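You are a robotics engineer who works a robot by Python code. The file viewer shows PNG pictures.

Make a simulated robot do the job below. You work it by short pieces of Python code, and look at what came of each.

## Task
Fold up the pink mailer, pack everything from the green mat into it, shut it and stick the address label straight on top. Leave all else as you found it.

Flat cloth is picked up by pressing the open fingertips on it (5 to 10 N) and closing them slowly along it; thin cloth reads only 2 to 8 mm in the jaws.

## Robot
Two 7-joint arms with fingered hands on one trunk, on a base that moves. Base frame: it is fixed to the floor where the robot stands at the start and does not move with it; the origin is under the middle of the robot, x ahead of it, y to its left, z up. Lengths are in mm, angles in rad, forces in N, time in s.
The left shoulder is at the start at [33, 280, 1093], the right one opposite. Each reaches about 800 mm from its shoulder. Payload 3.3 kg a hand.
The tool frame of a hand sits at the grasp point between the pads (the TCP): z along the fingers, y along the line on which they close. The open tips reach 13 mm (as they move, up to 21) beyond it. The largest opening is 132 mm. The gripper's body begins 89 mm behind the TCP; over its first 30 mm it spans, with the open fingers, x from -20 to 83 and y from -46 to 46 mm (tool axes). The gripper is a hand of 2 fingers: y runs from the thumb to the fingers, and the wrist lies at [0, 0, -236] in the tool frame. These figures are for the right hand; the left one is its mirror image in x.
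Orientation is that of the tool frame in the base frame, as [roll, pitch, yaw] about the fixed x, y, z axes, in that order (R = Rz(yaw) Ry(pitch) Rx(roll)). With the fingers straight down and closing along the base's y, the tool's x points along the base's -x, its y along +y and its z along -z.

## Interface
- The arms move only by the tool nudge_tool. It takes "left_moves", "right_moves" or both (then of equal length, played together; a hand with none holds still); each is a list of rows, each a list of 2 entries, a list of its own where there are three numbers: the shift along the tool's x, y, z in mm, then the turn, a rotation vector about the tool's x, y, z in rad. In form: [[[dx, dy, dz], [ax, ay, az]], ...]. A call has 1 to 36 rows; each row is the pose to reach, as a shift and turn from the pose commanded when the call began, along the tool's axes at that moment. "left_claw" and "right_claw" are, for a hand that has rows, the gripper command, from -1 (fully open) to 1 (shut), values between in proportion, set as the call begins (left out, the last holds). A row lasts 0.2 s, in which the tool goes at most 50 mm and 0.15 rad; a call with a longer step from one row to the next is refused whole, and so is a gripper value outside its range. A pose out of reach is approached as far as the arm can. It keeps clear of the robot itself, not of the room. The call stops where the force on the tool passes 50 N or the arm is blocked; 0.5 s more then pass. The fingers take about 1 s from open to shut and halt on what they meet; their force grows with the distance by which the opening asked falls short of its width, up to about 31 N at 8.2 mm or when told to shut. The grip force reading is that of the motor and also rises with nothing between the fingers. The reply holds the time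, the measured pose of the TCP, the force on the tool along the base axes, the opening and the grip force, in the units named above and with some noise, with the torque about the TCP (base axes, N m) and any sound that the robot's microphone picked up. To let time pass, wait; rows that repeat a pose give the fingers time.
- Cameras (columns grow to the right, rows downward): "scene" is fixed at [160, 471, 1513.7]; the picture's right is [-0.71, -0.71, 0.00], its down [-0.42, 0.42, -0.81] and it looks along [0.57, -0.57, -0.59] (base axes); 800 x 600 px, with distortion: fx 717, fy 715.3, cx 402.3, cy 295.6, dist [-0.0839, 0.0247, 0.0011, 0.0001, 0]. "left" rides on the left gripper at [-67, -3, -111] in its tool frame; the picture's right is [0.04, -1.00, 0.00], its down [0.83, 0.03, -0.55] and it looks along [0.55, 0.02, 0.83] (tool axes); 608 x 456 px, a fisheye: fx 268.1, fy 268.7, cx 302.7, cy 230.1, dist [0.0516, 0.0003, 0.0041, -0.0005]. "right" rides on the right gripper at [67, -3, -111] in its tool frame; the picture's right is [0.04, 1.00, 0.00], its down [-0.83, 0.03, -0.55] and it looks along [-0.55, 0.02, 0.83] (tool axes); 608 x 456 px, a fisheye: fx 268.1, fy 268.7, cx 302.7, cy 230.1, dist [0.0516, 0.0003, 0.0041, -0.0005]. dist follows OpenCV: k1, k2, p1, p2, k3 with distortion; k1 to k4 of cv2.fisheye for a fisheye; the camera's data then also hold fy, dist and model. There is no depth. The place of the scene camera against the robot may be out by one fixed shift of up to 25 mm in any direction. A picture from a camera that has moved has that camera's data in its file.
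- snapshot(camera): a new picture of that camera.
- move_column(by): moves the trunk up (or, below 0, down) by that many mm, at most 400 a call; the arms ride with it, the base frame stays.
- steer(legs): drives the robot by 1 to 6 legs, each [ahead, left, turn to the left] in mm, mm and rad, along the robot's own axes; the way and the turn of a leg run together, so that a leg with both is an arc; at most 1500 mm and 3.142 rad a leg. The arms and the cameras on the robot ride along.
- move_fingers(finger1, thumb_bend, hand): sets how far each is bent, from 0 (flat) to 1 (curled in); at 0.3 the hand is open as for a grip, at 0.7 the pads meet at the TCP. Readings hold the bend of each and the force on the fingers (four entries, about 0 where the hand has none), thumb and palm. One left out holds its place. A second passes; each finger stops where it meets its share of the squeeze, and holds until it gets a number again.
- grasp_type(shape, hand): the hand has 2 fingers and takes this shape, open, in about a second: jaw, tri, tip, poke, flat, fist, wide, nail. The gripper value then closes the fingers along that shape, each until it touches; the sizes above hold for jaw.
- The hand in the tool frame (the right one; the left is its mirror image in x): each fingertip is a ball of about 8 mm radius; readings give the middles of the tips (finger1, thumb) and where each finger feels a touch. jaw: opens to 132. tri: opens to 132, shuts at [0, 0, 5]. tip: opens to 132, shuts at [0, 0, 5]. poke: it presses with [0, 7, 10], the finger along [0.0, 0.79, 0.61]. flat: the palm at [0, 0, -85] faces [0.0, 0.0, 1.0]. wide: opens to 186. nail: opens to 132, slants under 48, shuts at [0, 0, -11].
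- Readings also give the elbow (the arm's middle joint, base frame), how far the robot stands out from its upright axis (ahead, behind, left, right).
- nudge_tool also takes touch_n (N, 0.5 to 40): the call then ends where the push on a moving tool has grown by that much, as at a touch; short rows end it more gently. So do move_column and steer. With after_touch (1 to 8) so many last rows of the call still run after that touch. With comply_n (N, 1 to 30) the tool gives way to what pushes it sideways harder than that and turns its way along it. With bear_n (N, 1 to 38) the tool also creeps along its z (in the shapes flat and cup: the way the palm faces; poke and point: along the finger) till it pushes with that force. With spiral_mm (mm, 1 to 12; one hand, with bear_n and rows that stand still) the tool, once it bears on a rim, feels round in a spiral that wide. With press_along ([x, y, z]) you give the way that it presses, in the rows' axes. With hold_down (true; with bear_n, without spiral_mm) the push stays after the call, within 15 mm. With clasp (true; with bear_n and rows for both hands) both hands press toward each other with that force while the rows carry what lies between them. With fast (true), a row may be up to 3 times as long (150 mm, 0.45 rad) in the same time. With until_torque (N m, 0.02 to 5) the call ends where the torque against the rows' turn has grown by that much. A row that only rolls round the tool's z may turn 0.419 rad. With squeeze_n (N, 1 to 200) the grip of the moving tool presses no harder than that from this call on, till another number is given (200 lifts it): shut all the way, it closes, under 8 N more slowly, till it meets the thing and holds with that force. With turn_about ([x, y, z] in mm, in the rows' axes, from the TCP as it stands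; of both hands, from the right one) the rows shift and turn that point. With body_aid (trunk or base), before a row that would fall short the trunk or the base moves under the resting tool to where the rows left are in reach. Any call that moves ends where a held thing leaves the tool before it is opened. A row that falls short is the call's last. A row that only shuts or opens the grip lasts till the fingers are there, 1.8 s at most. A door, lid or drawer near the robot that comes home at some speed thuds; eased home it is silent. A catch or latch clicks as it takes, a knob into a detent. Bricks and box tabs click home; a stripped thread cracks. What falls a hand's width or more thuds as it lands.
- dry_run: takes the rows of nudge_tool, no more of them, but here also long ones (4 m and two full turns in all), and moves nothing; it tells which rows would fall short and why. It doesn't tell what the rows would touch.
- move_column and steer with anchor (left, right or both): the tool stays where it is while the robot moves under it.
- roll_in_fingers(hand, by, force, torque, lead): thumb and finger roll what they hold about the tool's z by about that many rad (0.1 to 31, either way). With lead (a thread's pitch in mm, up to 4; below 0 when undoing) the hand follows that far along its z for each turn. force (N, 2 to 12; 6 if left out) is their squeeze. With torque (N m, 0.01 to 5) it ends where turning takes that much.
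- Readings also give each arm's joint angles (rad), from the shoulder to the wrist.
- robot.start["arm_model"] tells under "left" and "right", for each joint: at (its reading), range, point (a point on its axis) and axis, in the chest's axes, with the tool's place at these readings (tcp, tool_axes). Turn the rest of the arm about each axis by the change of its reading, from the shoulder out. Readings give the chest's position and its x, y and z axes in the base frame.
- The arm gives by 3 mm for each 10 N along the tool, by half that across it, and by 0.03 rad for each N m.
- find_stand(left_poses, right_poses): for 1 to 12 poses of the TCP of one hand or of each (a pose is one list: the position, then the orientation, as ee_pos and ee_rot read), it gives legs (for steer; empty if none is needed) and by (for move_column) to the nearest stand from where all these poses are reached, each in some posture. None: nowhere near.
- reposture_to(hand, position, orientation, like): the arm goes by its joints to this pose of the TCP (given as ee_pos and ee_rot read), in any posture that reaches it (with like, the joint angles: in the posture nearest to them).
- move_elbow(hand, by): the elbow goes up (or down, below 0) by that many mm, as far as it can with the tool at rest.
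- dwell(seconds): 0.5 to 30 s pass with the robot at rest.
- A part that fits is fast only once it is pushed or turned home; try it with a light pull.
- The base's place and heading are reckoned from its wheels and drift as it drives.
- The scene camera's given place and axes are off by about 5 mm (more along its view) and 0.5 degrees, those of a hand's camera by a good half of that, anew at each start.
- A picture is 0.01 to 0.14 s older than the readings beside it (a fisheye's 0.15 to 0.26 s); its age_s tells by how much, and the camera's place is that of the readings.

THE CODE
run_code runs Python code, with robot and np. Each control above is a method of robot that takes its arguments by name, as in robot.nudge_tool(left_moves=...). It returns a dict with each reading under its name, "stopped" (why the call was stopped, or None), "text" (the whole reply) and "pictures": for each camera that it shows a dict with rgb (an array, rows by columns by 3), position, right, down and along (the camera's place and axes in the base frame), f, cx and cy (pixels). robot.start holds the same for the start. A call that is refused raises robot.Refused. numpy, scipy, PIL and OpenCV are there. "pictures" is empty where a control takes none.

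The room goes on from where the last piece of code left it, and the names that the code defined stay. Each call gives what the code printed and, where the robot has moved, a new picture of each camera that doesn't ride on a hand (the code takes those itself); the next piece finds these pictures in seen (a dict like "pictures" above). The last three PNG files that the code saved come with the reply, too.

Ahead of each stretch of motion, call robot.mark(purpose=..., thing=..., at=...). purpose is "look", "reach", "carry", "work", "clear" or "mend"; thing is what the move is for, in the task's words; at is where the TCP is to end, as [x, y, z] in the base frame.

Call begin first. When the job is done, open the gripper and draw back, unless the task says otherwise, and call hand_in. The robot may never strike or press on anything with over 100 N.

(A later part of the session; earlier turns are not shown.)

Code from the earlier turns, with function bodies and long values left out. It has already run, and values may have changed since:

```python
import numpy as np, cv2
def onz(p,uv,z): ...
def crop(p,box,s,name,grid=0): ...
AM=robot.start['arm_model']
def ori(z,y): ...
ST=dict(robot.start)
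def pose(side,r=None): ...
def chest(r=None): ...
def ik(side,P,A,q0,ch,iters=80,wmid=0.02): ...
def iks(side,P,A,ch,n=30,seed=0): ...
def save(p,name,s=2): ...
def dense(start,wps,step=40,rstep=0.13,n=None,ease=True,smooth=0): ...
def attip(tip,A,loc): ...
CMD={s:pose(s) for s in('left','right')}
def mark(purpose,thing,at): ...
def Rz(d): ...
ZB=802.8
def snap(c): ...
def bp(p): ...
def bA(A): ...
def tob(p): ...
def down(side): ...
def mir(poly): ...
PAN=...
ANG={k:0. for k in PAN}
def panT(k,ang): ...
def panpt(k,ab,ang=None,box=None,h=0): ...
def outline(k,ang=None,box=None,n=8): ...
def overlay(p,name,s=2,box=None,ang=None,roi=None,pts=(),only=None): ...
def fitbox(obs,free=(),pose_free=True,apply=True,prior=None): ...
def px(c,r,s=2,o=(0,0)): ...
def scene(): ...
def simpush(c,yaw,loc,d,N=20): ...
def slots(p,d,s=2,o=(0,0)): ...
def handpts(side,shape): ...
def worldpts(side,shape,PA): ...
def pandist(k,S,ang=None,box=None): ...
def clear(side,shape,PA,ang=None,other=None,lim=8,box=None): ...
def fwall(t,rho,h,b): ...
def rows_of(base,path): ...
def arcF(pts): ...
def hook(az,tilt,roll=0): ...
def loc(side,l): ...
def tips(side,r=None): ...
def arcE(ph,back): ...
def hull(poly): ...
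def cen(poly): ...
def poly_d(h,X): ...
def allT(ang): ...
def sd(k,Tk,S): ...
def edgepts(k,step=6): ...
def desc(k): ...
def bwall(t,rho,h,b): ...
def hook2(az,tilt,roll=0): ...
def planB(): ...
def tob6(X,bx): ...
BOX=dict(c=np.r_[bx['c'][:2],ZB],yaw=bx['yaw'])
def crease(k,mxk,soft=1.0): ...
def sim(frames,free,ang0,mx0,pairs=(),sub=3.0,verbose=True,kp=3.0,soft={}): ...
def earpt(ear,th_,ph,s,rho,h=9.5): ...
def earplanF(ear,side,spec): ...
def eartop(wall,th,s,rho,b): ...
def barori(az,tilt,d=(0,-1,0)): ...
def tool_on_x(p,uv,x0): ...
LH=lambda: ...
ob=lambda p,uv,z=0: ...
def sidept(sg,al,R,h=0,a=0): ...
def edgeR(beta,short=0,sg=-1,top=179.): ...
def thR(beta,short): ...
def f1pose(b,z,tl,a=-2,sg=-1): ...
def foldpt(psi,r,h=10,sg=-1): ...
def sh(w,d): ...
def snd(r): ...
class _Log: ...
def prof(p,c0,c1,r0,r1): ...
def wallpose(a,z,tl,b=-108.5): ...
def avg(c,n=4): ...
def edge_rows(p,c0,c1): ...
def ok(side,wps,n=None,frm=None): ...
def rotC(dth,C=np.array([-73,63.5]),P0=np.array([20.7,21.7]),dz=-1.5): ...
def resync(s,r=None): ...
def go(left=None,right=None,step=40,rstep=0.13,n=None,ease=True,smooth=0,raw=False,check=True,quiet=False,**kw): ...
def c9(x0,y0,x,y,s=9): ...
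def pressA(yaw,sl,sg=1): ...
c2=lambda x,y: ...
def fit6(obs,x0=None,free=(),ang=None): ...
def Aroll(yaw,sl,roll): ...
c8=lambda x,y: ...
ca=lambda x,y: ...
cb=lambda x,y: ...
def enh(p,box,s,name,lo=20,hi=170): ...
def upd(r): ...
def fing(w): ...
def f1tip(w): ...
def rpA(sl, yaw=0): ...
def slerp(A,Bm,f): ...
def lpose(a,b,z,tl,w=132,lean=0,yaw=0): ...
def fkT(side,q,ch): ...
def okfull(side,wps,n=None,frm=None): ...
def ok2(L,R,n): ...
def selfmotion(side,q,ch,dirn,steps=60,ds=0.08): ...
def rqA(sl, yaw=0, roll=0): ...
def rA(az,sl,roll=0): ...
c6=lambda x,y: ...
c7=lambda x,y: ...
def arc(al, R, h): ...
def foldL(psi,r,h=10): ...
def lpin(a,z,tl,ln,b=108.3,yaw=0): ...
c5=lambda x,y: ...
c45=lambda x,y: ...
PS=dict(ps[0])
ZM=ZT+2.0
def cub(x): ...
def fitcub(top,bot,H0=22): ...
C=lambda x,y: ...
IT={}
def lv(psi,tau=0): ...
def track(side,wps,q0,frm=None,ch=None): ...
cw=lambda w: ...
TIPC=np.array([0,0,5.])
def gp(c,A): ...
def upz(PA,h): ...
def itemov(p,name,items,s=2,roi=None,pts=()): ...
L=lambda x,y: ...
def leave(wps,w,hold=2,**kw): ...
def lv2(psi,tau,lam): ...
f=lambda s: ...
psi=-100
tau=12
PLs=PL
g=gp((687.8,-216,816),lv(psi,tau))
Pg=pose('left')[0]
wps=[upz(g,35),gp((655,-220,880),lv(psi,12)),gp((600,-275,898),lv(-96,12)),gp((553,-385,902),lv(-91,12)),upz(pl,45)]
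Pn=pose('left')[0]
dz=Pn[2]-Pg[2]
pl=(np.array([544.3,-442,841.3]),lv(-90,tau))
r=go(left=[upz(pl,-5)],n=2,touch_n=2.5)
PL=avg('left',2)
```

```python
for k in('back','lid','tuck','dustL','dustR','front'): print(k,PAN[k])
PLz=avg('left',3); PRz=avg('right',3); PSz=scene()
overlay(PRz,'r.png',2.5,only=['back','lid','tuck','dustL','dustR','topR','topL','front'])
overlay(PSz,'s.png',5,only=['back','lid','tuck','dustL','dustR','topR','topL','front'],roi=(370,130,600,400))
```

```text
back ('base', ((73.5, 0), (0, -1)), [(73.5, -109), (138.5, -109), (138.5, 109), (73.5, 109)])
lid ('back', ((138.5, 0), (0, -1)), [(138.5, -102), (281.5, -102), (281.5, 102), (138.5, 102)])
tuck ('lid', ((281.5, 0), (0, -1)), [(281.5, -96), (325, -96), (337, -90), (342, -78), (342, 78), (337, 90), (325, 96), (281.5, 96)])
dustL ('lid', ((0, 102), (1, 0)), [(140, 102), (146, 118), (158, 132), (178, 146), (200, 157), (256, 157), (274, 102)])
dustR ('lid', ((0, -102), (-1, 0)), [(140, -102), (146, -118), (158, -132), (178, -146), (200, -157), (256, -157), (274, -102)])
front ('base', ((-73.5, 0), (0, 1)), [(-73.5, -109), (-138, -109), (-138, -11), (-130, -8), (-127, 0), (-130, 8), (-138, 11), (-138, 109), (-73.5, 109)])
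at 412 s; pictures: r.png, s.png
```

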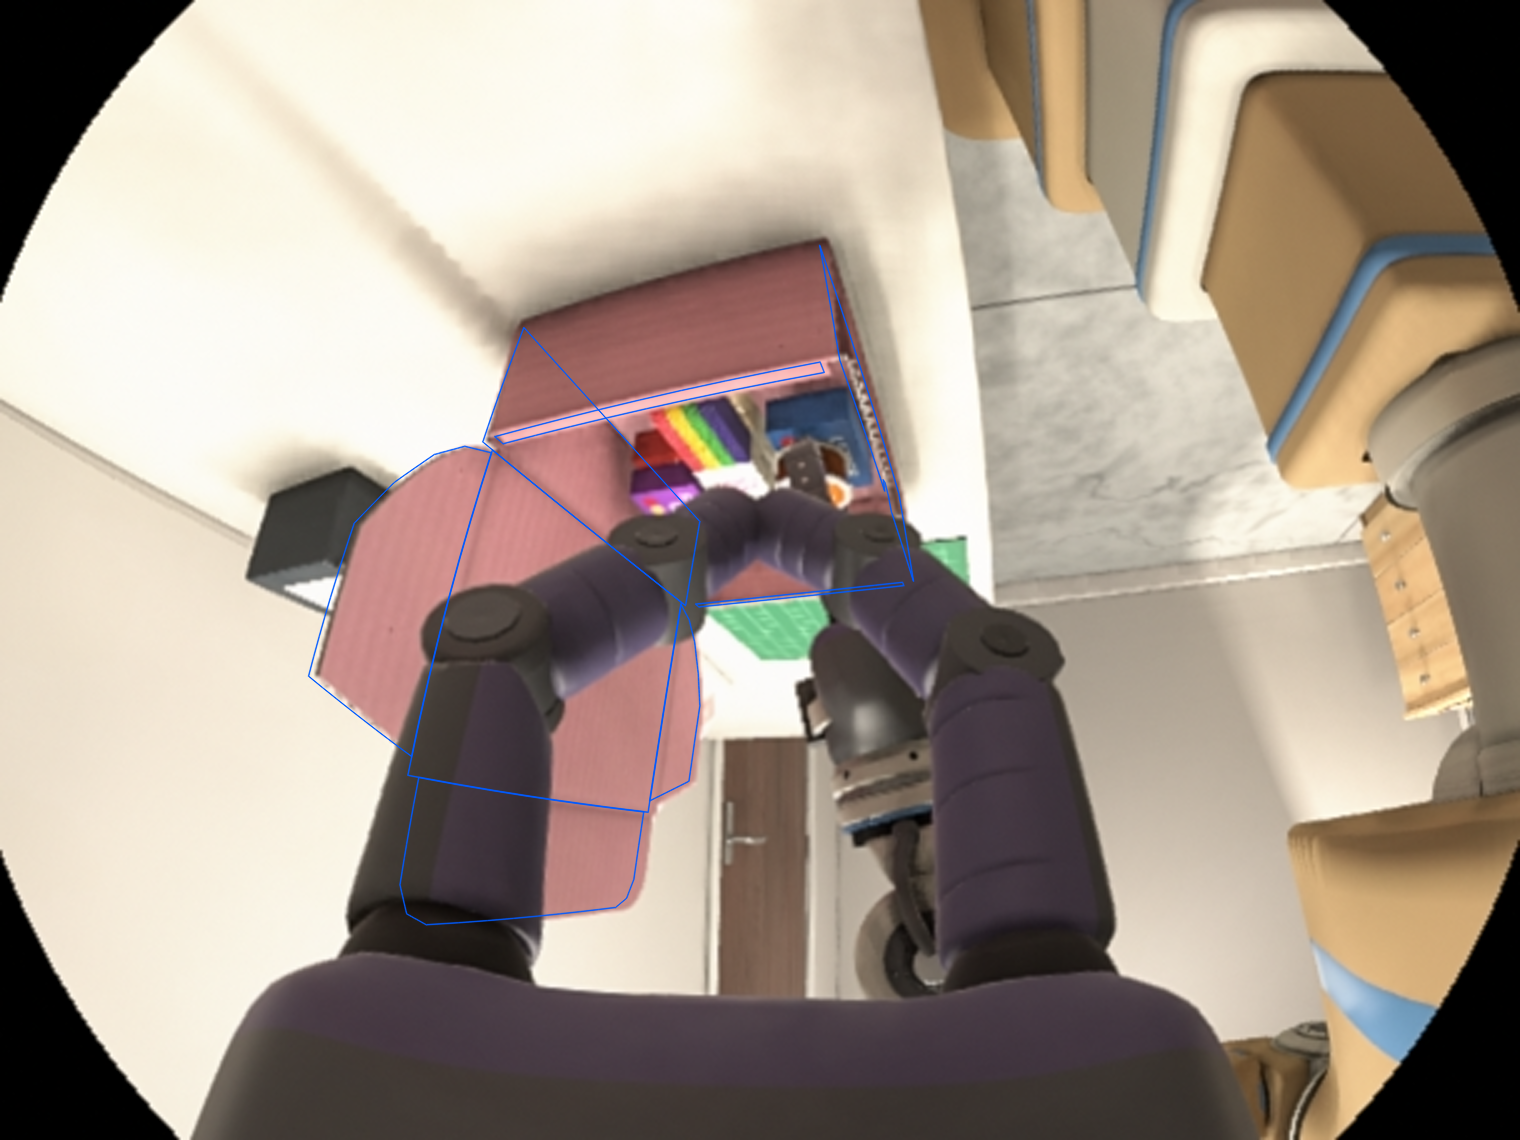

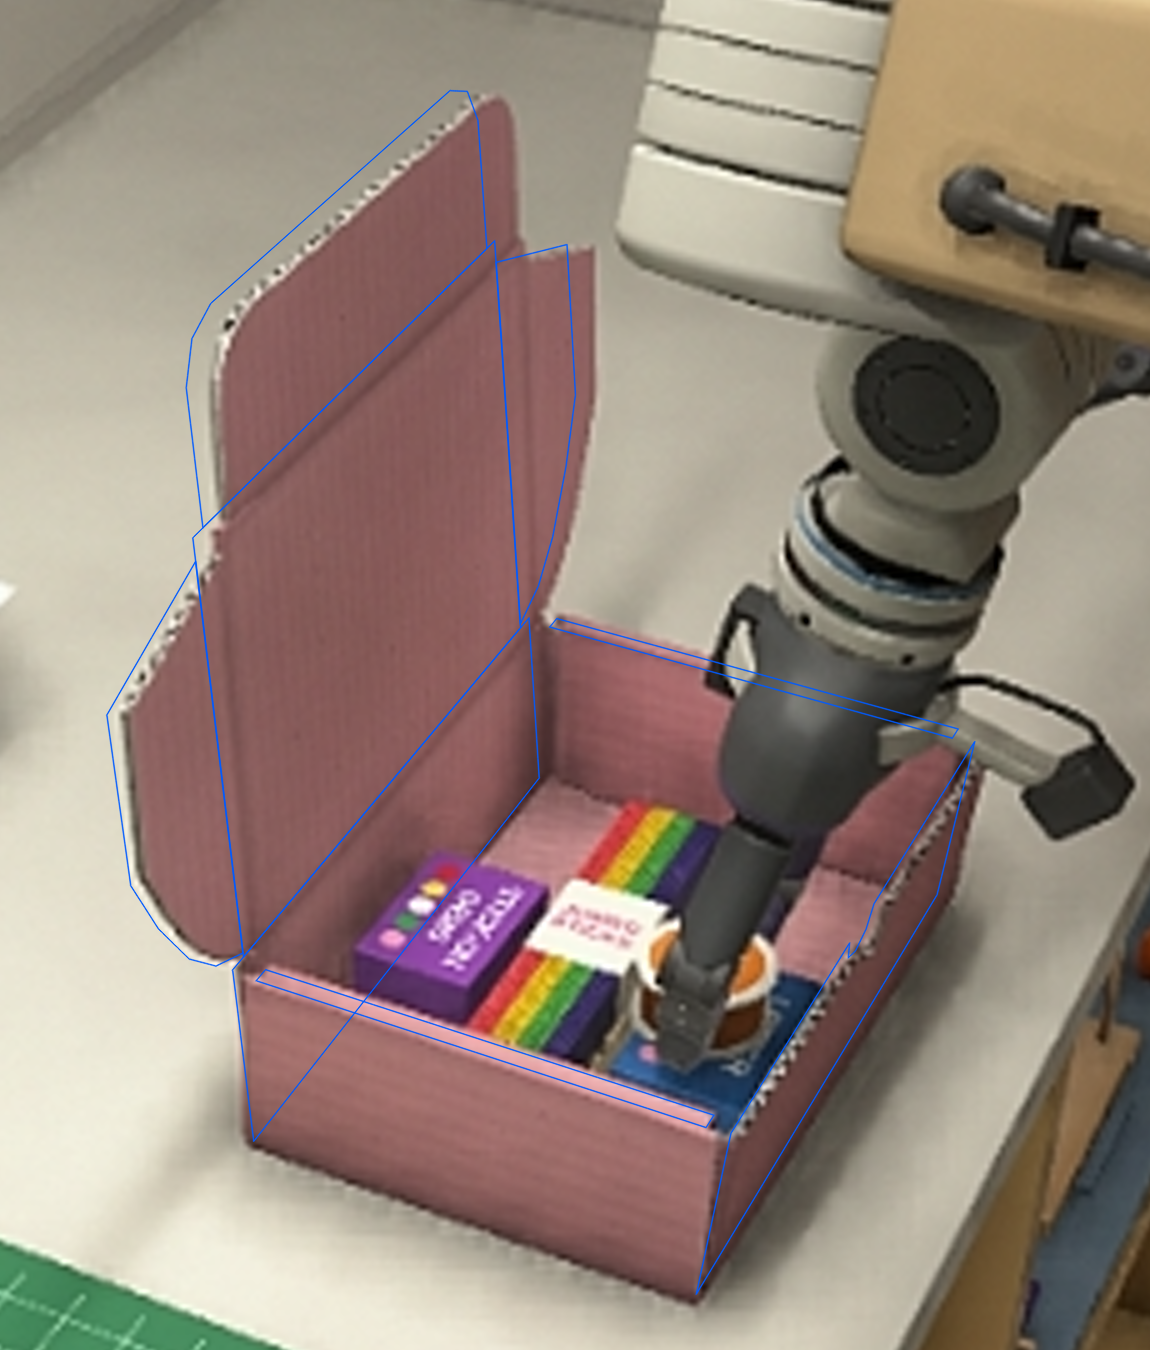

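```python
ANG['back']=85.0; BOX['c']=np.array([582.7,-455.5,802.8])
SG={'left':1,'right':-1}
def hinge(back=None):
    b=np.radians(ANG['back'] if back is None else back); return np.array([73.5+65*np.cos(b),0,65*np.sin(b)-0.95])
def lidax(th):
    t=np.radians(th); return np.array([-np.sin(t),0,np.cos(t)]),np.array([-np.cos(t),0,-np.sin(t)])
def flapdir(side,th,ph):
    es,en=lidax(th); p=np.radians(ph); return SG[side]*np.cos(p)*np.array([0,1.,0])+np.sin(p)*en
def dpose(side,th,ph,s=100,d=38,lead=0,beta=0,back=None,out=0):
    es,en=lidax(th); pt=hinge(back)+(s+out)*es+[0,SG[side]*102,0]+d*flapdir(side,th,ph)
    ef=flapdir(side,th,ph+lead); b=np.radians(beta)
    z=-(es*np.cos(b)+ef*np.sin(b)); cam=ef*np.cos(b)-es*np.sin(b); x=-SG[side]*cam
    A=Rz(BOX['yaw'])@np.stack([x,np.cross(z,x),z],1)
    return attip(bp(pt),A,TIPC)
def angs(th,phL,phR=None,tuck=0,back=None):
    an=dict(ANG); an['back']=ANG['back'] if back is None else back; an['lid']=th+90-an['back']; an['dustL']=phL; an['dustR']=phL if phR is None else phR; an['tuck']=tuck; return an
qL=np.array(ST['left_joint angles']); qR=np.array(ST['right_joint angles'])
for beta in(0,15):
  for side,q0 in(('left',qL),('right',qR)):
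    print(side,beta)
    hov=dpose(side,-5,0,beta=beta,out=50)
    mid=((580,-400,960) if side=='left' else (590,-630,1010),slerp(CMD[side][1],hov[1],0.4))
    wps=[mid,hov,dpose(side,-5,0,beta=beta),dpose(side,-5,40,lead=20,beta=beta),dpose(side,0,100,lead=12,beta=beta),dpose(side,28,100,lead=12,beta=beta/2),dpose(side,55,100,lead=10),dpose(side,55,100,lead=10,out=38)]
    track(side,wps,q0); print(okfull(side,wps,n=36))
```

```text
left 0
[ 580 -400  960] err 0.0 q [ 1.8 -0.  -1.9  1.5 -1.2  0.2  0.9] marg 0.31 elb [ 482. -199. 1321.]
[ 675. -316. 1021.] err 8.2 q [ 1.9 -0.3 -2.5  0.6 -1.2  1.1 -0.7] marg 0.02 elb [ 470. -259. 1317.]
[ 671. -316.  971.] err 0.1 q [ 1.8 -0.2 -2.5  0.6 -1.1  1.  -0.6] marg 0.03 elb [ 475. -255. 1291.]
[ 647. -324.  973.] err 0.0 q [ 1.7 -0.2 -2.1  0.6 -1.4  0.6  0.2] marg 0.02 elb [ 478. -246. 1289.]
[ 624. -360.  972.] err 0.0 q [ 1.7 -0.1 -1.8  1.  -1.4  0.2  1.4] marg 0.02 elb [ 484. -214. 1294.]
[ 580. -360.  942.] err 0.0 q [ 1.6  0.1 -1.8  1.9 -1.4 -0.5  2.2] marg 0.02 elb [ 489. -178. 1272.]
[ 554. -360.  896.] err 49.7 q [ 1.6 -0.4 -2.5  1.9 -1.4 -0.9  3. ] marg 0.02 elb [ 460. -294. 1247.]
[ 523. -360.  918.] err 80.4 q [ 1.7 -0.4 -2.4  2.  -1.4 -0.8  3. ] marg 0.02 elb [ 459. -296. 1276.]
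left hand would fall short: row 34, 35, 36 (row 34: the arm would meet the robot's body; short by 14.0 mm and 0.122 rad; another posture of the arm reaches the last pose; with body_aid the robot looks for a place from which the rows are in reach)
right 0
[ 590 -630 1010] err 0.1 q [ 1.5  0.7 -1.3  1.7 -1.4  0.1 -0.3] marg 0.02 elb [ 439. -885. 1256.]
[ 675. -596. 1021.] err 10.9 q [ 1.9 -0.2 -2.5  0.6 -1.2  1.1 -0.7] marg 0.02 elb [ 467. -643. 1314.]
[ 671. -596.  971.] err 0.4 q [ 1.8 -0.2 -2.5  0.6 -1.1  1.  -0.7] marg 0.02 elb [ 472. -647. 1290.]
[ 647. -587.  973.] err 0.0 q [ 1.7 -0.2 -2.1  0.6 -1.4  0.6  0.2] marg 0.02 elb [ 475. -659. 1289.]
[ 624. -551.  972.] err 0.0 q [ 1.7 -0.  -1.8  1.  -1.4  0.2  1.4] marg 0.02 elb [ 481. -694. 1294.]
[ 580. -551.  942.] err 0.0 q [ 1.6  0.1 -1.8  1.9 -1.4 -0.5  2.2] marg 0.02 elb [ 485. -736. 1269.]
[ 554. -551.  896.] err 44.6 q [ 1.6 -0.4 -2.5  1.9 -1.4 -0.9  3. ] marg 0.02 elb [ 458. -605. 1247.]
[ 523. -551.  918.] err 77.4 q [ 1.7 -0.4 -2.4  2.1 -1.4 -0.8  3. ] marg 0.02 elb [ 457. -604. 1276.]
right hand would fall short: row 7, 8, 9, 34, 35, 36 (row 7: joint 3 at its end (1 is at the shoulder); short by 6.0 mm and 0.035 rad; another posture of the arm reaches the last pose; with body_aid the robot looks for a place from which the rows are in reach)
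left 15
[ 580 -400  960] err 0.0 q [ 1.8  0.1 -1.9  1.6 -1.1  0.1  0.9] marg 0.39 elb [ 485. -166. 1317.]
[ 675. -314. 1021.] err 0.0 q [ 1.9  0.1 -2.4  0.9 -0.9  0.9 -0.5] marg 0.22 elb [ 478. -172. 1344.]
[ 671. -314.  971.] err 0.0 q [ 1.8  0.1 -2.3  1.  -0.8  0.8 -0.5] marg 0.25 elb [ 485. -166. 1316.]
[ 646. -324.  973.] err 0.0 q [ 1.8  0.2 -1.9  1.4 -1.1  0.2  0.7] marg 0.34 elb [ 482. -127. 1317.]
[ 623. -361.  971.] err 0.0 q [ 1.8 -0.  -1.8  1.4 -1.4 -0.   1.8] marg 0.06 elb [ 484. -205. 1305.]
[ 579. -360.  941.] err 0.0 q [ 1.7 -0.1 -2.   1.9 -1.4 -0.6  2.5] marg 0.02 elb [ 484. -220. 1289.]
[ 554. -360.  896.] err 49.7 q [ 1.6 -0.4 -2.5  1.9 -1.4 -0.9  3. ] marg 0.02 elb [ 460. -294. 1247.]
[ 523. -360.  918.] err 80.4 q [ 1.7 -0.4 -2.4  2.  -1.4 -0.8  3. ] marg 0.02 elb [ 459. -296. 1276.]
left hand would fall short: row 34, 35, 36 (row 34: the arm would meet the robot's body; short by 18.0 mm and 0.122 rad; another posture of the arm reaches the last pose; with body_aid the robot looks for a place from which the rows are in reach)
right 15
[ 590 -630 1010] err 0.0 q [ 1.4  0.7 -1.2  1.7 -1.4  0.1 -0.4] marg 0.03 elb [ 426. -901. 1231.]
[ 675. -597. 1021.] err 0.0 q [ 1.8 -0.1 -2.2  0.5 -1.4  0.9 -1. ] marg 0.11 elb [ 479. -688. 1305.]
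[ 671. -597.  971.] err 0.0 q [ 1.7 -0.1 -2.   0.4 -1.4  0.7 -1.1] marg 0.07 elb [ 482. -690. 1272.]
[ 646. -587.  973.] err 0.0 q [ 1.6  0.3 -1.5  1.3 -1.4 -0.1  0.5] marg 0.02 elb [ 479. -783. 1264.]
[ 623. -550.  971.] err 0.0 q [ 1.7  0.  -1.8  1.4 -1.4 -0.1  1.7] marg 0.02 elb [ 482. -706. 1297.]
[ 579. -551.  941.] err 0.0 q [ 1.7 -0.  -2.   2.  -1.4 -0.6  2.5] marg 0.02 elb [ 482. -693. 1288.]
[ 554. -551.  896.] err 44.6 q [ 1.6 -0.4 -2.5  1.9 -1.4 -0.9  3. ] marg 0.02 elb [ 458. -605. 1247.]
[ 523. -551.  918.] err 77.4 q [ 1.7 -0.4 -2.4  2.1 -1.4 -0.8  3. ] marg 0.02 elb [ 457. -604. 1276.]
right hand would fall short: row 33, 34, 35, 36 (row 33: the arm would meet the robot's body; short by 7.0 mm and 0.052 rad; another posture of the arm reaches the last pose; with body_aid the robot looks for a place from which the rows are in reach)
at 412 s; pictures: scene
```

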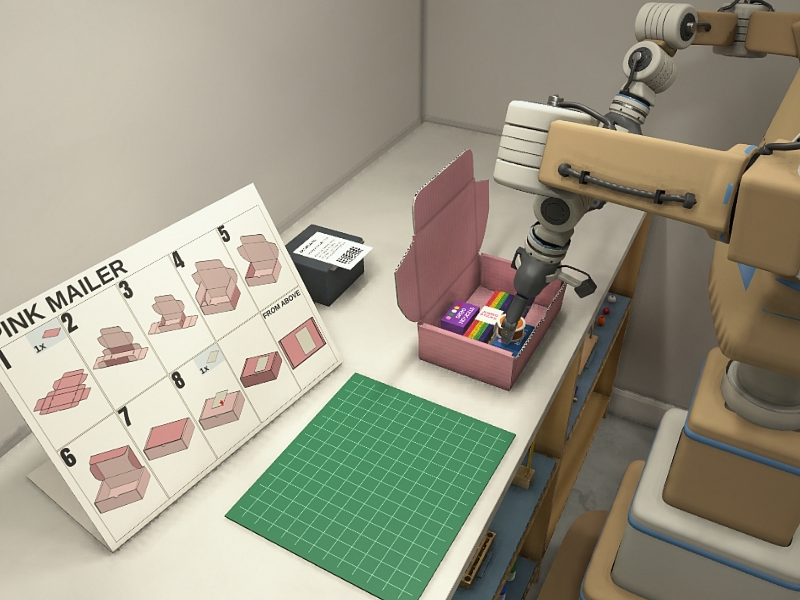

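```python
ch=chest(); print(ch[0],np.round(ch[1],2), ST['text'][-900:])
for th,out in((42,0),(42,35),(55,0),(55,35)):
    P,A=dpose('left',th,100,lead=10,out=out)
    print(th,out,np.round(P),'wrist',np.round(P-236*A[:,2]))
    s=iks('left',P,A,ch,n=60)
    for m,q,pts in s[:5]: print('   ',round(m,2),np.round(q,2).tolist(),np.round(pts[3]))
for ph,out,beta in((0,50,15),(0,0,15),(0,50,25),(100,0,10)):
    P,A=dpose('left',-5,ph,beta=beta,out=out)
    print(ph,out,beta,np.round(P))
    s=iks('left',P,A,ch,n=60)
    for m,q,pts in s[:4]: print('   ',round(m,2),np.round(q,2).tolist(),np.round(pts[3]))
```

```text
[ 177.9 -448.7 1261.6] [[ 1.  0.  0.]
 [-0.  1. -0.]
 [-0.  0.  1.]] 643]
right_ft_force: [0.9, -0.3, 0.3]
right_torque: [-0.03, 0.0, -0.01]
right_grip_width: 0.3
right_grip_force: 11.4
right_shape: jaw
right_bend: [0.7, 0.7]
right_finger forces: [0.0, 0.1, 0.0, 0.0, 0.0, 0.1]
right_fingertips: [[-0.1, 6.9, 5.0], [0.3, -3.6, 3.9]]
right_joint angles: [1.108, 1.026, -1.112, 2.248, -1.162, -0.112, -0.112]
right_elbow: [618.4, -817.6, 1193.6]
left joints allow a turn about the tool's z of: [1.222, -1.571]
trunk travel left (down, up): [-543.0, 218.0]
robot x, y, heading: [299.0, -376.5, 0.294]
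stands out: [386.0, 301.0, 340.0, 586.0]
chest position: [302.6, -376.0, 1261.6]
chest axes: [[0.9578, 0.2871, -0.0152], [-0.2871, 0.9579, 0.0019], [0.0151, 0.0025, 0.9999]]
stops so far: 1, the hardest at 54 N
stopped in row 2 (left hand): the force on the tool changed by as much as was asked; the commanded pose now lies on the row's line, as far along as the tool got
42 0 [ 564. -360.  920.] wrist [ 406. -360. 1095.]
    0.2 [1.06, 0.26, -1.96, 2.06, 1.0, -1.81, -0.25] [ 442. -118. 1110.]
    0.09 [1.75, -0.27, -2.25, 2.02, -1.37, -0.7, 2.77] [ 470. -269. 1290.]
    0.06 [1.73, -0.25, -2.23, 2.02, -1.41, -0.71, 2.76] [ 472. -264. 1285.]
    0.04 [1.71, -0.24, -2.21, 2.02, -1.43, -0.72, 2.76] [ 473. -261. 1281.]
    0.03 [1.71, -0.24, -2.21, 2.02, -1.43, -0.72, 2.76] [ 474. -261. 1281.]
42 35 [ 540. -360.  946.] wrist [ 382. -360. 1121.]
    0.08 [1.17, 0.24, -2.02, 2.19, 0.92, -1.93, -0.08] [ 457. -123. 1135.]
    0.03 [1.86, -0.35, -2.22, 2.16, -1.43, -0.61, 2.97] [ 456. -291. 1318.]
    0.03 [1.86, -0.35, -2.22, 2.16, -1.43, -0.61, 2.97] [ 456. -291. 1318.]
    0.02 [1.85, -0.35, -2.21, 2.16, -1.44, -0.61, 2.97] [ 457. -290. 1317.]
    0.02 [1.85, -0.35, -2.21, 2.16, -1.44, -0.61, 2.97] [ 457. -290. 1316.]
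55 0 [ 554. -360.  896.] wrist [ 361. -360. 1032.]
    0.17 [0.68, 0.25, -1.37, 1.98, -1.14, -1.83, 1.28] [ 381. -123. 1039.]
    0.16 [0.65, 0.24, -1.32, 1.97, -1.21, -1.85, 1.31] [ 376. -126. 1034.]
    0.12 [-0.27, -0.28, -0.78, 1.99, 1.05, -0.56, -1.9] [ 140. -267.  993.]
    0.07 [-0.03, -0.09, -1.06, 1.95, 1.39, -0.68, -1.77] [ 199. -218.  974.]
    0.05 [-0.02, -0.08, -1.08, 1.95, 1.41, -0.69, -1.77] [ 202. -215.  974.]
55 35 [ 526. -360.  916.] wrist [ 332. -360. 1052.]
    0.16 [-0.28, -0.24, -0.94, 2.1, 1.25, -0.54, -2.0] [ 133. -257.  991.]
    0.06 [-0.4, -0.34, -0.82, 2.12, 1.06, -0.5, -2.05] [ 106. -283. 1009.]
    0.05 [-0.17, -0.16, -1.05, 2.09, 1.41, -0.58, -1.97] [ 160. -239.  981.]
    0.05 [-0.16, -0.16, -1.05, 2.09, 1.42, -0.58, -1.97] [ 161. -238.  981.]
    0.03 [0.46, 0.21, -1.16, 2.11, -1.24, -1.98, 1.14] [ 334. -132. 1006.]
0 50 15 [ 675. -314. 1021.]
    0.33 [1.88, 0.05, -2.24, 0.83, -1.07, 0.89, -0.62] [ 481. -178. 1332.]
    0.31 [1.86, 0.03, -2.2, 0.78, -1.15, 0.87, -0.7] [ 482. -183. 1326.]
    0.25 [1.84, 0.02, -2.16, 0.72, -1.22, 0.86, -0.76] [ 483. -188. 1321.]
    0.24 [1.84, 0.02, -2.16, 0.71, -1.23, 0.86, -0.77] [ 483. -188. 1321.]
0 0 15 [ 671. -314.  971.]
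    0.4 [1.77, 0.08, -2.16, 0.84, -1.06, 0.75, -0.64] [ 487. -171. 1301.]
    0.36 [1.76, 0.07, -2.14, 0.82, -1.1, 0.74, -0.68] [ 488. -172. 1298.]
    0.34 [1.75, 0.07, -2.12, 0.8, -1.13, 0.73, -0.7] [ 488. -174. 1296.]
    0.25 [1.83, 0.08, -2.32, 0.96, -0.85, 0.82, -0.46] [ 485. -166. 1315.]
0 50 25 [ 675. -313. 1021.]
    0.39 [1.82, 0.22, -2.05, 0.9, -1.07, 0.81, -0.68] [ 482. -132. 1317.]
    0.39 [1.82, 0.22, -2.04, 0.9, -1.08, 0.81, -0.69] [ 483. -132. 1317.]
    0.35 [1.89, 0.23, -2.22, 1.02, -0.82, 0.88, -0.48] [ 478. -125. 1333.]
    0.34 [1.8, 0.21, -2.01, 0.87, -1.12, 0.8, -0.73] [ 483. -134. 1314.]
100 0 10 [ 633. -360.  974.]
    0.29 [1.87, -0.08, -2.08, 1.2, -1.17, 0.37, 1.48] [ 477. -216. 1331.]
    0.29 [1.95, -0.11, -2.25, 1.26, -0.99, 0.47, 1.59] [ 471. -224. 1350.]
    0.26 [1.98, -0.13, -2.3, 1.28, -0.93, 0.5, 1.63] [ 468. -227. 1355.]
    0.12 [1.78, -0.05, -1.9, 1.13, -1.34, 0.23, 1.37] [ 482. -211. 1310.]
at 412 s; pictures: none, as the robot has not moved
```

```python
def bestq(side,P,A,ch,q0):
    q,err,pts=ik(side,P,A,q0,ch); rg=np.array(AM[side]['range'])
    if err>1: return q,-err,pts[3]
    best=(q,np.min(np.minimum(q-rg[:,0],rg[:,1]-q)),pts[3])
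    for d in(1,-1):
        for o in selfmotion(side,q,ch,d,steps=8,ds=0.06):
            if o[1]>best[1]: best=o
    return best
def track2(side,wps,q0,ch,frm):
    q=np.array(q0); st=frm; out=[]
    for w in wps:
        for P,A in dense(st,[w],30,0.15,ease=False): q,m,e=bestq(side,P,A,ch,q)
        st=w; out.append((round(m,2),np.round(q,1).tolist()))
    return out
for dz in(0,60,110,160):
  for slide in(0,40):
    ch2=(ch[0]+[0,0,dz],ch[1]); sh=lambda PA,f:(PA[0]+[slide*f,0,0],PA[1])
    side='left'
    wps=[dpose(side,-5,0,beta=15,out=45),dpose(side,-5,0,beta=15),dpose(side,-5,40,lead=20,beta=15),dpose(side,0,100,lead=12,beta=12),sh(dpose(side,25,100,lead=12,beta=3),.5),sh(dpose(side,45,100,lead=10,beta=-4),.9),sh(dpose(side,55,100,lead=10,beta=-4),1),sh(dpose(side,55,100,lead=10,out=35,beta=-4),1)]
    o=track2(side,wps,[1.88,0.05,-2.24,0.83,-1.07,0.89,-0.62],ch2,wps[0]); print(dz,slide,[x[0] for x in o],o[1][1],o[-3][1],o[-1][1])
```

```text
0 0 [np.float64(0.35), np.float64(0.4), np.float64(0.47), np.float64(0.32), np.float64(0.33), np.float64(0.14), np.float64(-27.32), np.float64(-56.01)] [1.8, 0.1, -2.2, 0.8, -1.1, 0.8, -0.6] [1.8, -0.3, -2.3, 2.0, -1.3, -0.7, 2.7] [1.7, -0.4, -2.4, 2.1, -1.4, -0.8, 3.0]
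0 40 [np.float64(0.35), np.float64(0.4), np.float64(0.47), np.float64(0.32), np.float64(0.36), np.float64(0.26), np.float64(0.07), np.float64(-18.76)] [1.8, 0.1, -2.2, 0.8, -1.1, 0.8, -0.6] [1.7, -0.1, -2.2, 1.9, -1.2, -0.7, 2.5] [1.7, -0.4, -2.4, 2.0, -1.4, -0.8, 3.0]
60 0 [np.float64(0.39), np.float64(0.41), np.float64(0.49), np.float64(0.32), np.float64(0.34), np.float64(0.17), np.float64(-10.87), np.float64(-44.93)] [1.6, 0.0, -2.2, 0.7, -1.0, 0.7, -0.7] [1.5, -0.2, -2.3, 1.9, -1.3, -0.9, 2.6] [1.5, -0.4, -2.5, 1.9, -1.4, -1.0, 2.9]
60 40 [np.float64(0.39), np.float64(0.41), np.float64(0.49), np.float64(0.32), np.float64(0.37), np.float64(0.32), np.float64(0.21), np.float64(0.41)] [1.6, 0.0, -2.2, 0.7, -1.0, 0.7, -0.7] [1.5, -0.1, -2.2, 1.7, -1.1, -0.9, 2.3] [0.9, 0.3, -1.7, 1.9, -0.8, -1.6, 1.3]
110 0 [np.float64(0.39), np.float64(0.34), np.float64(0.52), np.float64(0.31), np.float64(0.37), np.float64(0.3), np.float64(0.41), np.float64(0.39)] [1.5, -0.1, -2.2, 0.5, -1.0, 0.8, -0.8] [1.3, -0.1, -2.2, 1.7, -1.2, -1.1, 2.2] [1.0, 0.2, -2.0, 1.8, -0.7, -1.6, 1.5]
110 40 [np.float64(0.39), np.float64(0.34), np.float64(0.52), np.float64(0.31), np.float64(0.39), np.float64(0.53), np.float64(0.39), np.float64(0.5)] [1.5, -0.1, -2.2, 0.5, -1.0, 0.8, -0.8] [1.2, 0.1, -2.0, 1.6, -0.9, -1.1, 1.6] [1.1, 0.1, -2.1, 1.7, -0.8, -1.5, 1.6]
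160 0 [np.float64(0.24), np.float64(0.05), np.float64(0.55), np.float64(0.3), np.float64(0.42), np.float64(0.58), np.float64(0.24), np.float64(0.23)] [1.3, -0.1, -2.5, 0.4, -0.6, 0.9, -0.5] [1.0, 0.2, -2.0, 1.6, -0.4, -1.3, 1.1] [0.7, 0.1, -2.3, 1.4, 1.2, -1.3, -0.1]
160 40 [np.float64(0.24), np.float64(0.05), np.float64(0.55), np.float64(0.3), np.float64(0.45), np.float64(0.63), np.float64(0.52), np.float64(0.5)] [1.3, -0.1, -2.5, 0.4, -0.6, 0.9, -0.5] [0.9, 0.2, -1.9, 1.5, -0.3, -1.2, 0.9] [0.7, 0.2, -2.1, 1.4, 1.0, -1.2, -0.1]
at 412 s; pictures: none, as the robot has not moved
```

```python
def lidpath(side,beta=18,s=103,d=38,thE=44,bE=-4):
    k=dict(s=s,d=d)
    return [dpose(side,-5,0,beta=beta,**k),dpose(side,-5,6,lead=16,beta=beta,**k),dpose(side,-5,22,lead=24,beta=beta,**k),dpose(side,-4,45,lead=20,beta=beta,**k),dpose(side,-2,72,lead=15,beta=beta,back=86,**k),dpose(side,2,95,lead=11,beta=beta-2,back=87,**k),dpose(side,13,100,lead=9,beta=beta*.55,back=88,**k),dpose(side,28,100,lead=8,beta=beta*.15,back=88,**k),dpose(side,thE,100,lead=8,beta=bE,back=88,**k)]
for side in('left','right'):
    st=CMD[side]; hov=dpose(side,-5,0,s=103,beta=18,out=45)
    if side=='left': app=[upz(st,62),((575,-365,975),slerp(st[1],hov[1],0.45)),(hov[0]+[-45,-3,3],slerp(st[1],hov[1],0.9)),hov]
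    else: app=[((570,-625,1005),slerp(st[1],hov[1],0.5)),(hov[0]+[-45,0,3],slerp(st[1],hov[1],0.9)),hov]
    ex=dpose(side,44,100,s=103,lead=8,beta=-4,back=88,out=33)
    print(side,okfull(side,app),'|',okfull(side,app+lidpath(side),n=36),'|',okfull(side,app+lidpath(side)+[ex],n=36))
    for p in dense(st,app,40,0.13,None,True,1):
        c=clear(side,fing(60),p,angs(-5,0),lim=12)
        if c: print('  app',np.round(p[0]),c)
    for p,(th,ph,bk) in zip(lidpath(side),[(-5,0,85),(-5,6,85),(-5,22,85),(-4,45,85),(-2,72,86),(2,95,87),(13,100,88),(28,100,88),(44,100,88)]):
        print('  ',th,ph,np.round(p[0]),clear(side,fing(2),p,angs(th,ph,back=bk),lim=10))
    print('  ex',clear(side,fing(26),ex,angs(44,88,back=88),lim=10))
```

```text
left every row is in reach | every row is in reach | left hand would fall short: row 36 (row 36: the arm would meet the robot's body; short by 8.0 mm and 0.0 rad; another posture of the arm reaches the last pose; with body_aid the robot looks for a place from which the rows are in reach)
   -5 0 [ 671. -314.  974.] {'th-dustL': 0.6, 'f1-dustL': 0.9}
   -5 6 [ 667. -314.  974.] {'th-dustL': 0.3, 'f1-dustL': 0.5}
   -5 22 [ 656. -317.  975.] {'th-dustL': -0.2, 'f1-dustL': 0.1}
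   -4 45 [ 641. -326.  976.] {'th-dustL': 0.1, 'f1-dustL': 0.4}
   -2 72 [ 627. -342.  976.] {'th-dustL': 0.3, 'f1-dustL': 0.6}
   2 95 [ 617. -357.  973.] {'th-dustL': 0.4, 'f1-dustL': 0.7}
   13 100 [ 597. -360.  963.] {'th-dustL': 0.5, 'f1-dustL': 0.8}
   28 100 [ 575. -360.  944.] {'th-dustL': 0.5, 'f1-dustL': 0.8}
   44 100 [ 557. -360.  919.] {'th-dustL': 0.5, 'f1-dustL': 0.8, 'palm-tuck': 2.3}
  ex {'f1-tuck': 8.5}
right every row is in reach | every row is in reach | every row is in reach
   -5 0 [ 671. -597.  974.] {'th-dustR': 0.6, 'f1-dustR': 0.9}
   -5 6 [ 667. -597.  974.] {'th-dustR': 0.3, 'f1-dustR': 0.5}
   -5 22 [ 656. -594.  975.] {'th-dustR': -0.2, 'f1-dustR': 0.1}
   -4 45 [ 641. -585.  976.] {'th-dustR': 0.1, 'f1-dustR': 0.4}
   -2 72 [ 627. -569.  976.] {'th-dustR': 0.3, 'f1-dustR': 0.6}
   2 95 [ 617. -554.  973.] {'th-dustR': 0.4, 'f1-dustR': 0.7}
   13 100 [ 597. -551.  963.] {'th-dustR': 0.5, 'f1-dustR': 0.8}
   28 100 [ 575. -551.  944.] {'th-dustR': 0.5, 'f1-dustR': 0.8}
   44 100 [ 557. -551.  919.] {'th-dustR': 0.5, 'f1-dustR': 0.8, 'palm-tuck': 2.3}
  ex {'f1-tuck': 8.5}
at 412 s; pictures: scene
```

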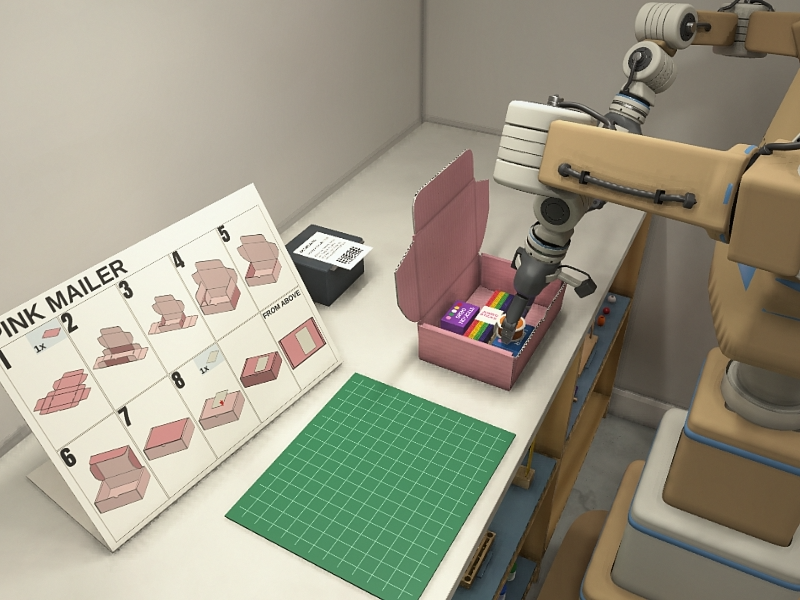

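```python
def tuckpt(th,ph,dd,b,off=9.5,back=88):
    es,en=lidax(th); p=np.radians(ph); et=es*np.cos(p)+en*np.sin(p); no=es*np.sin(p)-en*np.cos(p)
    return bp(hinge(back)+143*es+dd*et+off*no+[0,b,0]),no
for dz in(0,70,100):
    ch2=(ch[0]+[0,0,dz],ch[1]); print('dz',dz)
    side='left'; wps=lidpath(side,bE=1)+[dpose(side,44,100,s=103,lead=8,beta=1,back=88,out=33)]
    o=track2(side,wps,[1.88,0.05,-2.24,0.83,-1.07,0.89,-0.62],ch2,wps[0]); print([float(x[0]) for x in o],o[-1][1])
    for z in((0.25,-0.87,-0.42),(0.45,-0.72,-0.53)):
      for ysg in(1,-1):
        A=ori(z,np.cross((0,0,1),z)*ysg); PA=attip(bp((-40,97,76)),A,TIPC)
        s=iks('left',*PA,ch2,n=20); print('  wedge',z,'cam up' if A[2,0]<0 else 'cam down',[(round(m,2),np.round(q,1).tolist()) for m,q,_ in s[:1]])
    for th,ph,dd in((44,0,48),(55,50,42),(56,100,32),(74,95,28)):
        tp,no=tuckpt(th,ph,dd,-25); A=ori((0.1,0.45,-0.89),(-1,0.2,0))
        s=iks('right',tp,A,ch2,n=20); print('  tuck',np.round(tp),[(round(m,2),np.round(q,1).tolist()) for m,q,_ in s[:1]])
```

```text
dz 0
[0.42, 0.49, 0.51, 0.48, 0.43, 0.35, 0.35, 0.3, 0.02, -16.88] [1.8, -0.4, -2.2, 2.2, -1.4, -0.6, 3.0]
  wedge (0.25, -0.87, -0.42) cam up [(np.float64(0.73), [0.3, 0.7, -0.7, 1.7, -0.7, 0.1, 2.1])]
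  wedge (0.25, -0.87, -0.42) cam down [(np.float64(0.73), [0.3, 0.7, -0.7, 1.7, -0.7, 0.1, -1.0])]
  wedge (0.45, -0.72, -0.53) cam up [(np.float64(0.52), [0.2, 0.7, -0.7, 2.0, -0.5, -0.3, 2.3])]
  wedge (0.45, -0.72, -0.53) cam down [(np.float64(0.52), [0.1, 0.7, -0.6, 2.0, -0.6, -0.4, -0.9])]
  tuck [ 533. -480. 1011.] [(np.float64(0.3), [1.6, 0.4, -1.5, 1.9, -1.2, -0.0, 0.2])]
  tuck [ 498. -480.  947.] [(np.float64(0.38), [1.5, 0.4, -1.6, 2.0, -1.1, -0.2, 0.2])]
  tuck [ 518. -480.  921.] [(np.float64(0.32), [1.3, 0.4, -1.5, 1.9, -1.1, -0.3, -0.0])]
  tuck [ 506. -480.  881.] [(np.float64(0.49), [1.3, 0.4, -1.6, 1.9, -1.0, -0.3, -0.1])]
dz 70
[0.45, 0.53, 0.55, 0.5, 0.45, 0.34, 0.35, 0.31, 0.07, -15.13] [1.6, -0.4, -2.4, 1.9, -1.4, -0.8, 2.9]
  wedge (0.25, -0.87, -0.42) cam up [(np.float64(0.55), [0.2, 0.5, -0.5, 1.4, -0.9, 0.1, 1.7])]
  wedge (0.25, -0.87, -0.42) cam down [(np.float64(0.78), [0.3, 0.6, -0.8, 1.4, -0.7, 0.2, -1.2])]
  wedge (0.45, -0.72, -0.53) cam up [(np.float64(0.8), [0.0, 0.5, -0.5, 1.7, -0.6, -0.3, 1.9])]
  wedge (0.45, -0.72, -0.53) cam down [(np.float64(0.79), [0.1, 0.6, -0.6, 1.7, -0.5, -0.2, -1.1])]
  tuck [ 533. -480. 1011.] [(np.float64(0.29), [1.3, 0.4, -1.4, 1.9, -1.2, -0.2, -0.0])]
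  tuck [ 498. -480.  947.] [(np.float64(0.51), [1.3, 0.4, -1.7, 1.9, -1.0, -0.4, -0.1])]
  tuck [ 518. -480.  921.] [(np.float64(0.48), [1.1, 0.4, -1.5, 1.7, -1.0, -0.4, -0.2])]
  tuck [ 506. -480.  881.] [(np.float64(0.53), [1.0, 0.4, -1.5, 1.7, -0.9, -0.4, -0.4])]
dz 100
[0.42, 0.55, 0.56, 0.54, 0.46, 0.35, 0.34, 0.32, 0.12, -8.01] [1.4, -0.4, -2.4, 1.8, -1.4, -0.9, 2.9]
  wedge (0.25, -0.87, -0.42) cam up [(np.float64(0.7), [0.3, 0.5, -0.7, 1.2, -0.8, 0.3, 1.7])]
  wedge (0.25, -0.87, -0.42) cam down [(np.float64(0.92), [0.4, 0.6, -1.0, 1.3, -0.5, 0.3, -1.2])]
  wedge (0.45, -0.72, -0.53) cam up [(np.float64(0.8), [0.0, 0.4, -0.4, 1.6, -0.7, -0.2, 1.8])]
  wedge (0.45, -0.72, -0.53) cam down [(np.float64(0.92), [0.1, 0.5, -0.6, 1.6, -0.5, -0.1, -1.2])]
  tuck [ 533. -480. 1011.] [(np.float64(0.28), [1.2, 0.4, -1.4, 1.8, -1.2, -0.3, -0.1])]
  tuck [ 498. -480.  947.] [(np.float64(0.51), [1.1, 0.4, -1.6, 1.8, -1.0, -0.4, -0.2])]
  tuck [ 518. -480.  921.] [(np.float64(0.5), [1.0, 0.4, -1.5, 1.7, -1.0, -0.4, -0.4])]
  tuck [ 506. -480.  881.] [(np.float64(0.57), [0.9, 0.4, -1.4, 1.6, -0.9, -0.5, -0.6])]
at 412 s; pictures: none, as the robot has not moved
```

```python
crop(PS,(270,210,390,320),10,'c.png')
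crop(PLs,(230,250,440,400),6,'b.png')
crop(PS,(170,270,350,450),7,'b2.png')
```

```text
at 412 s; pictures: c.png, b.png, b2.png
```

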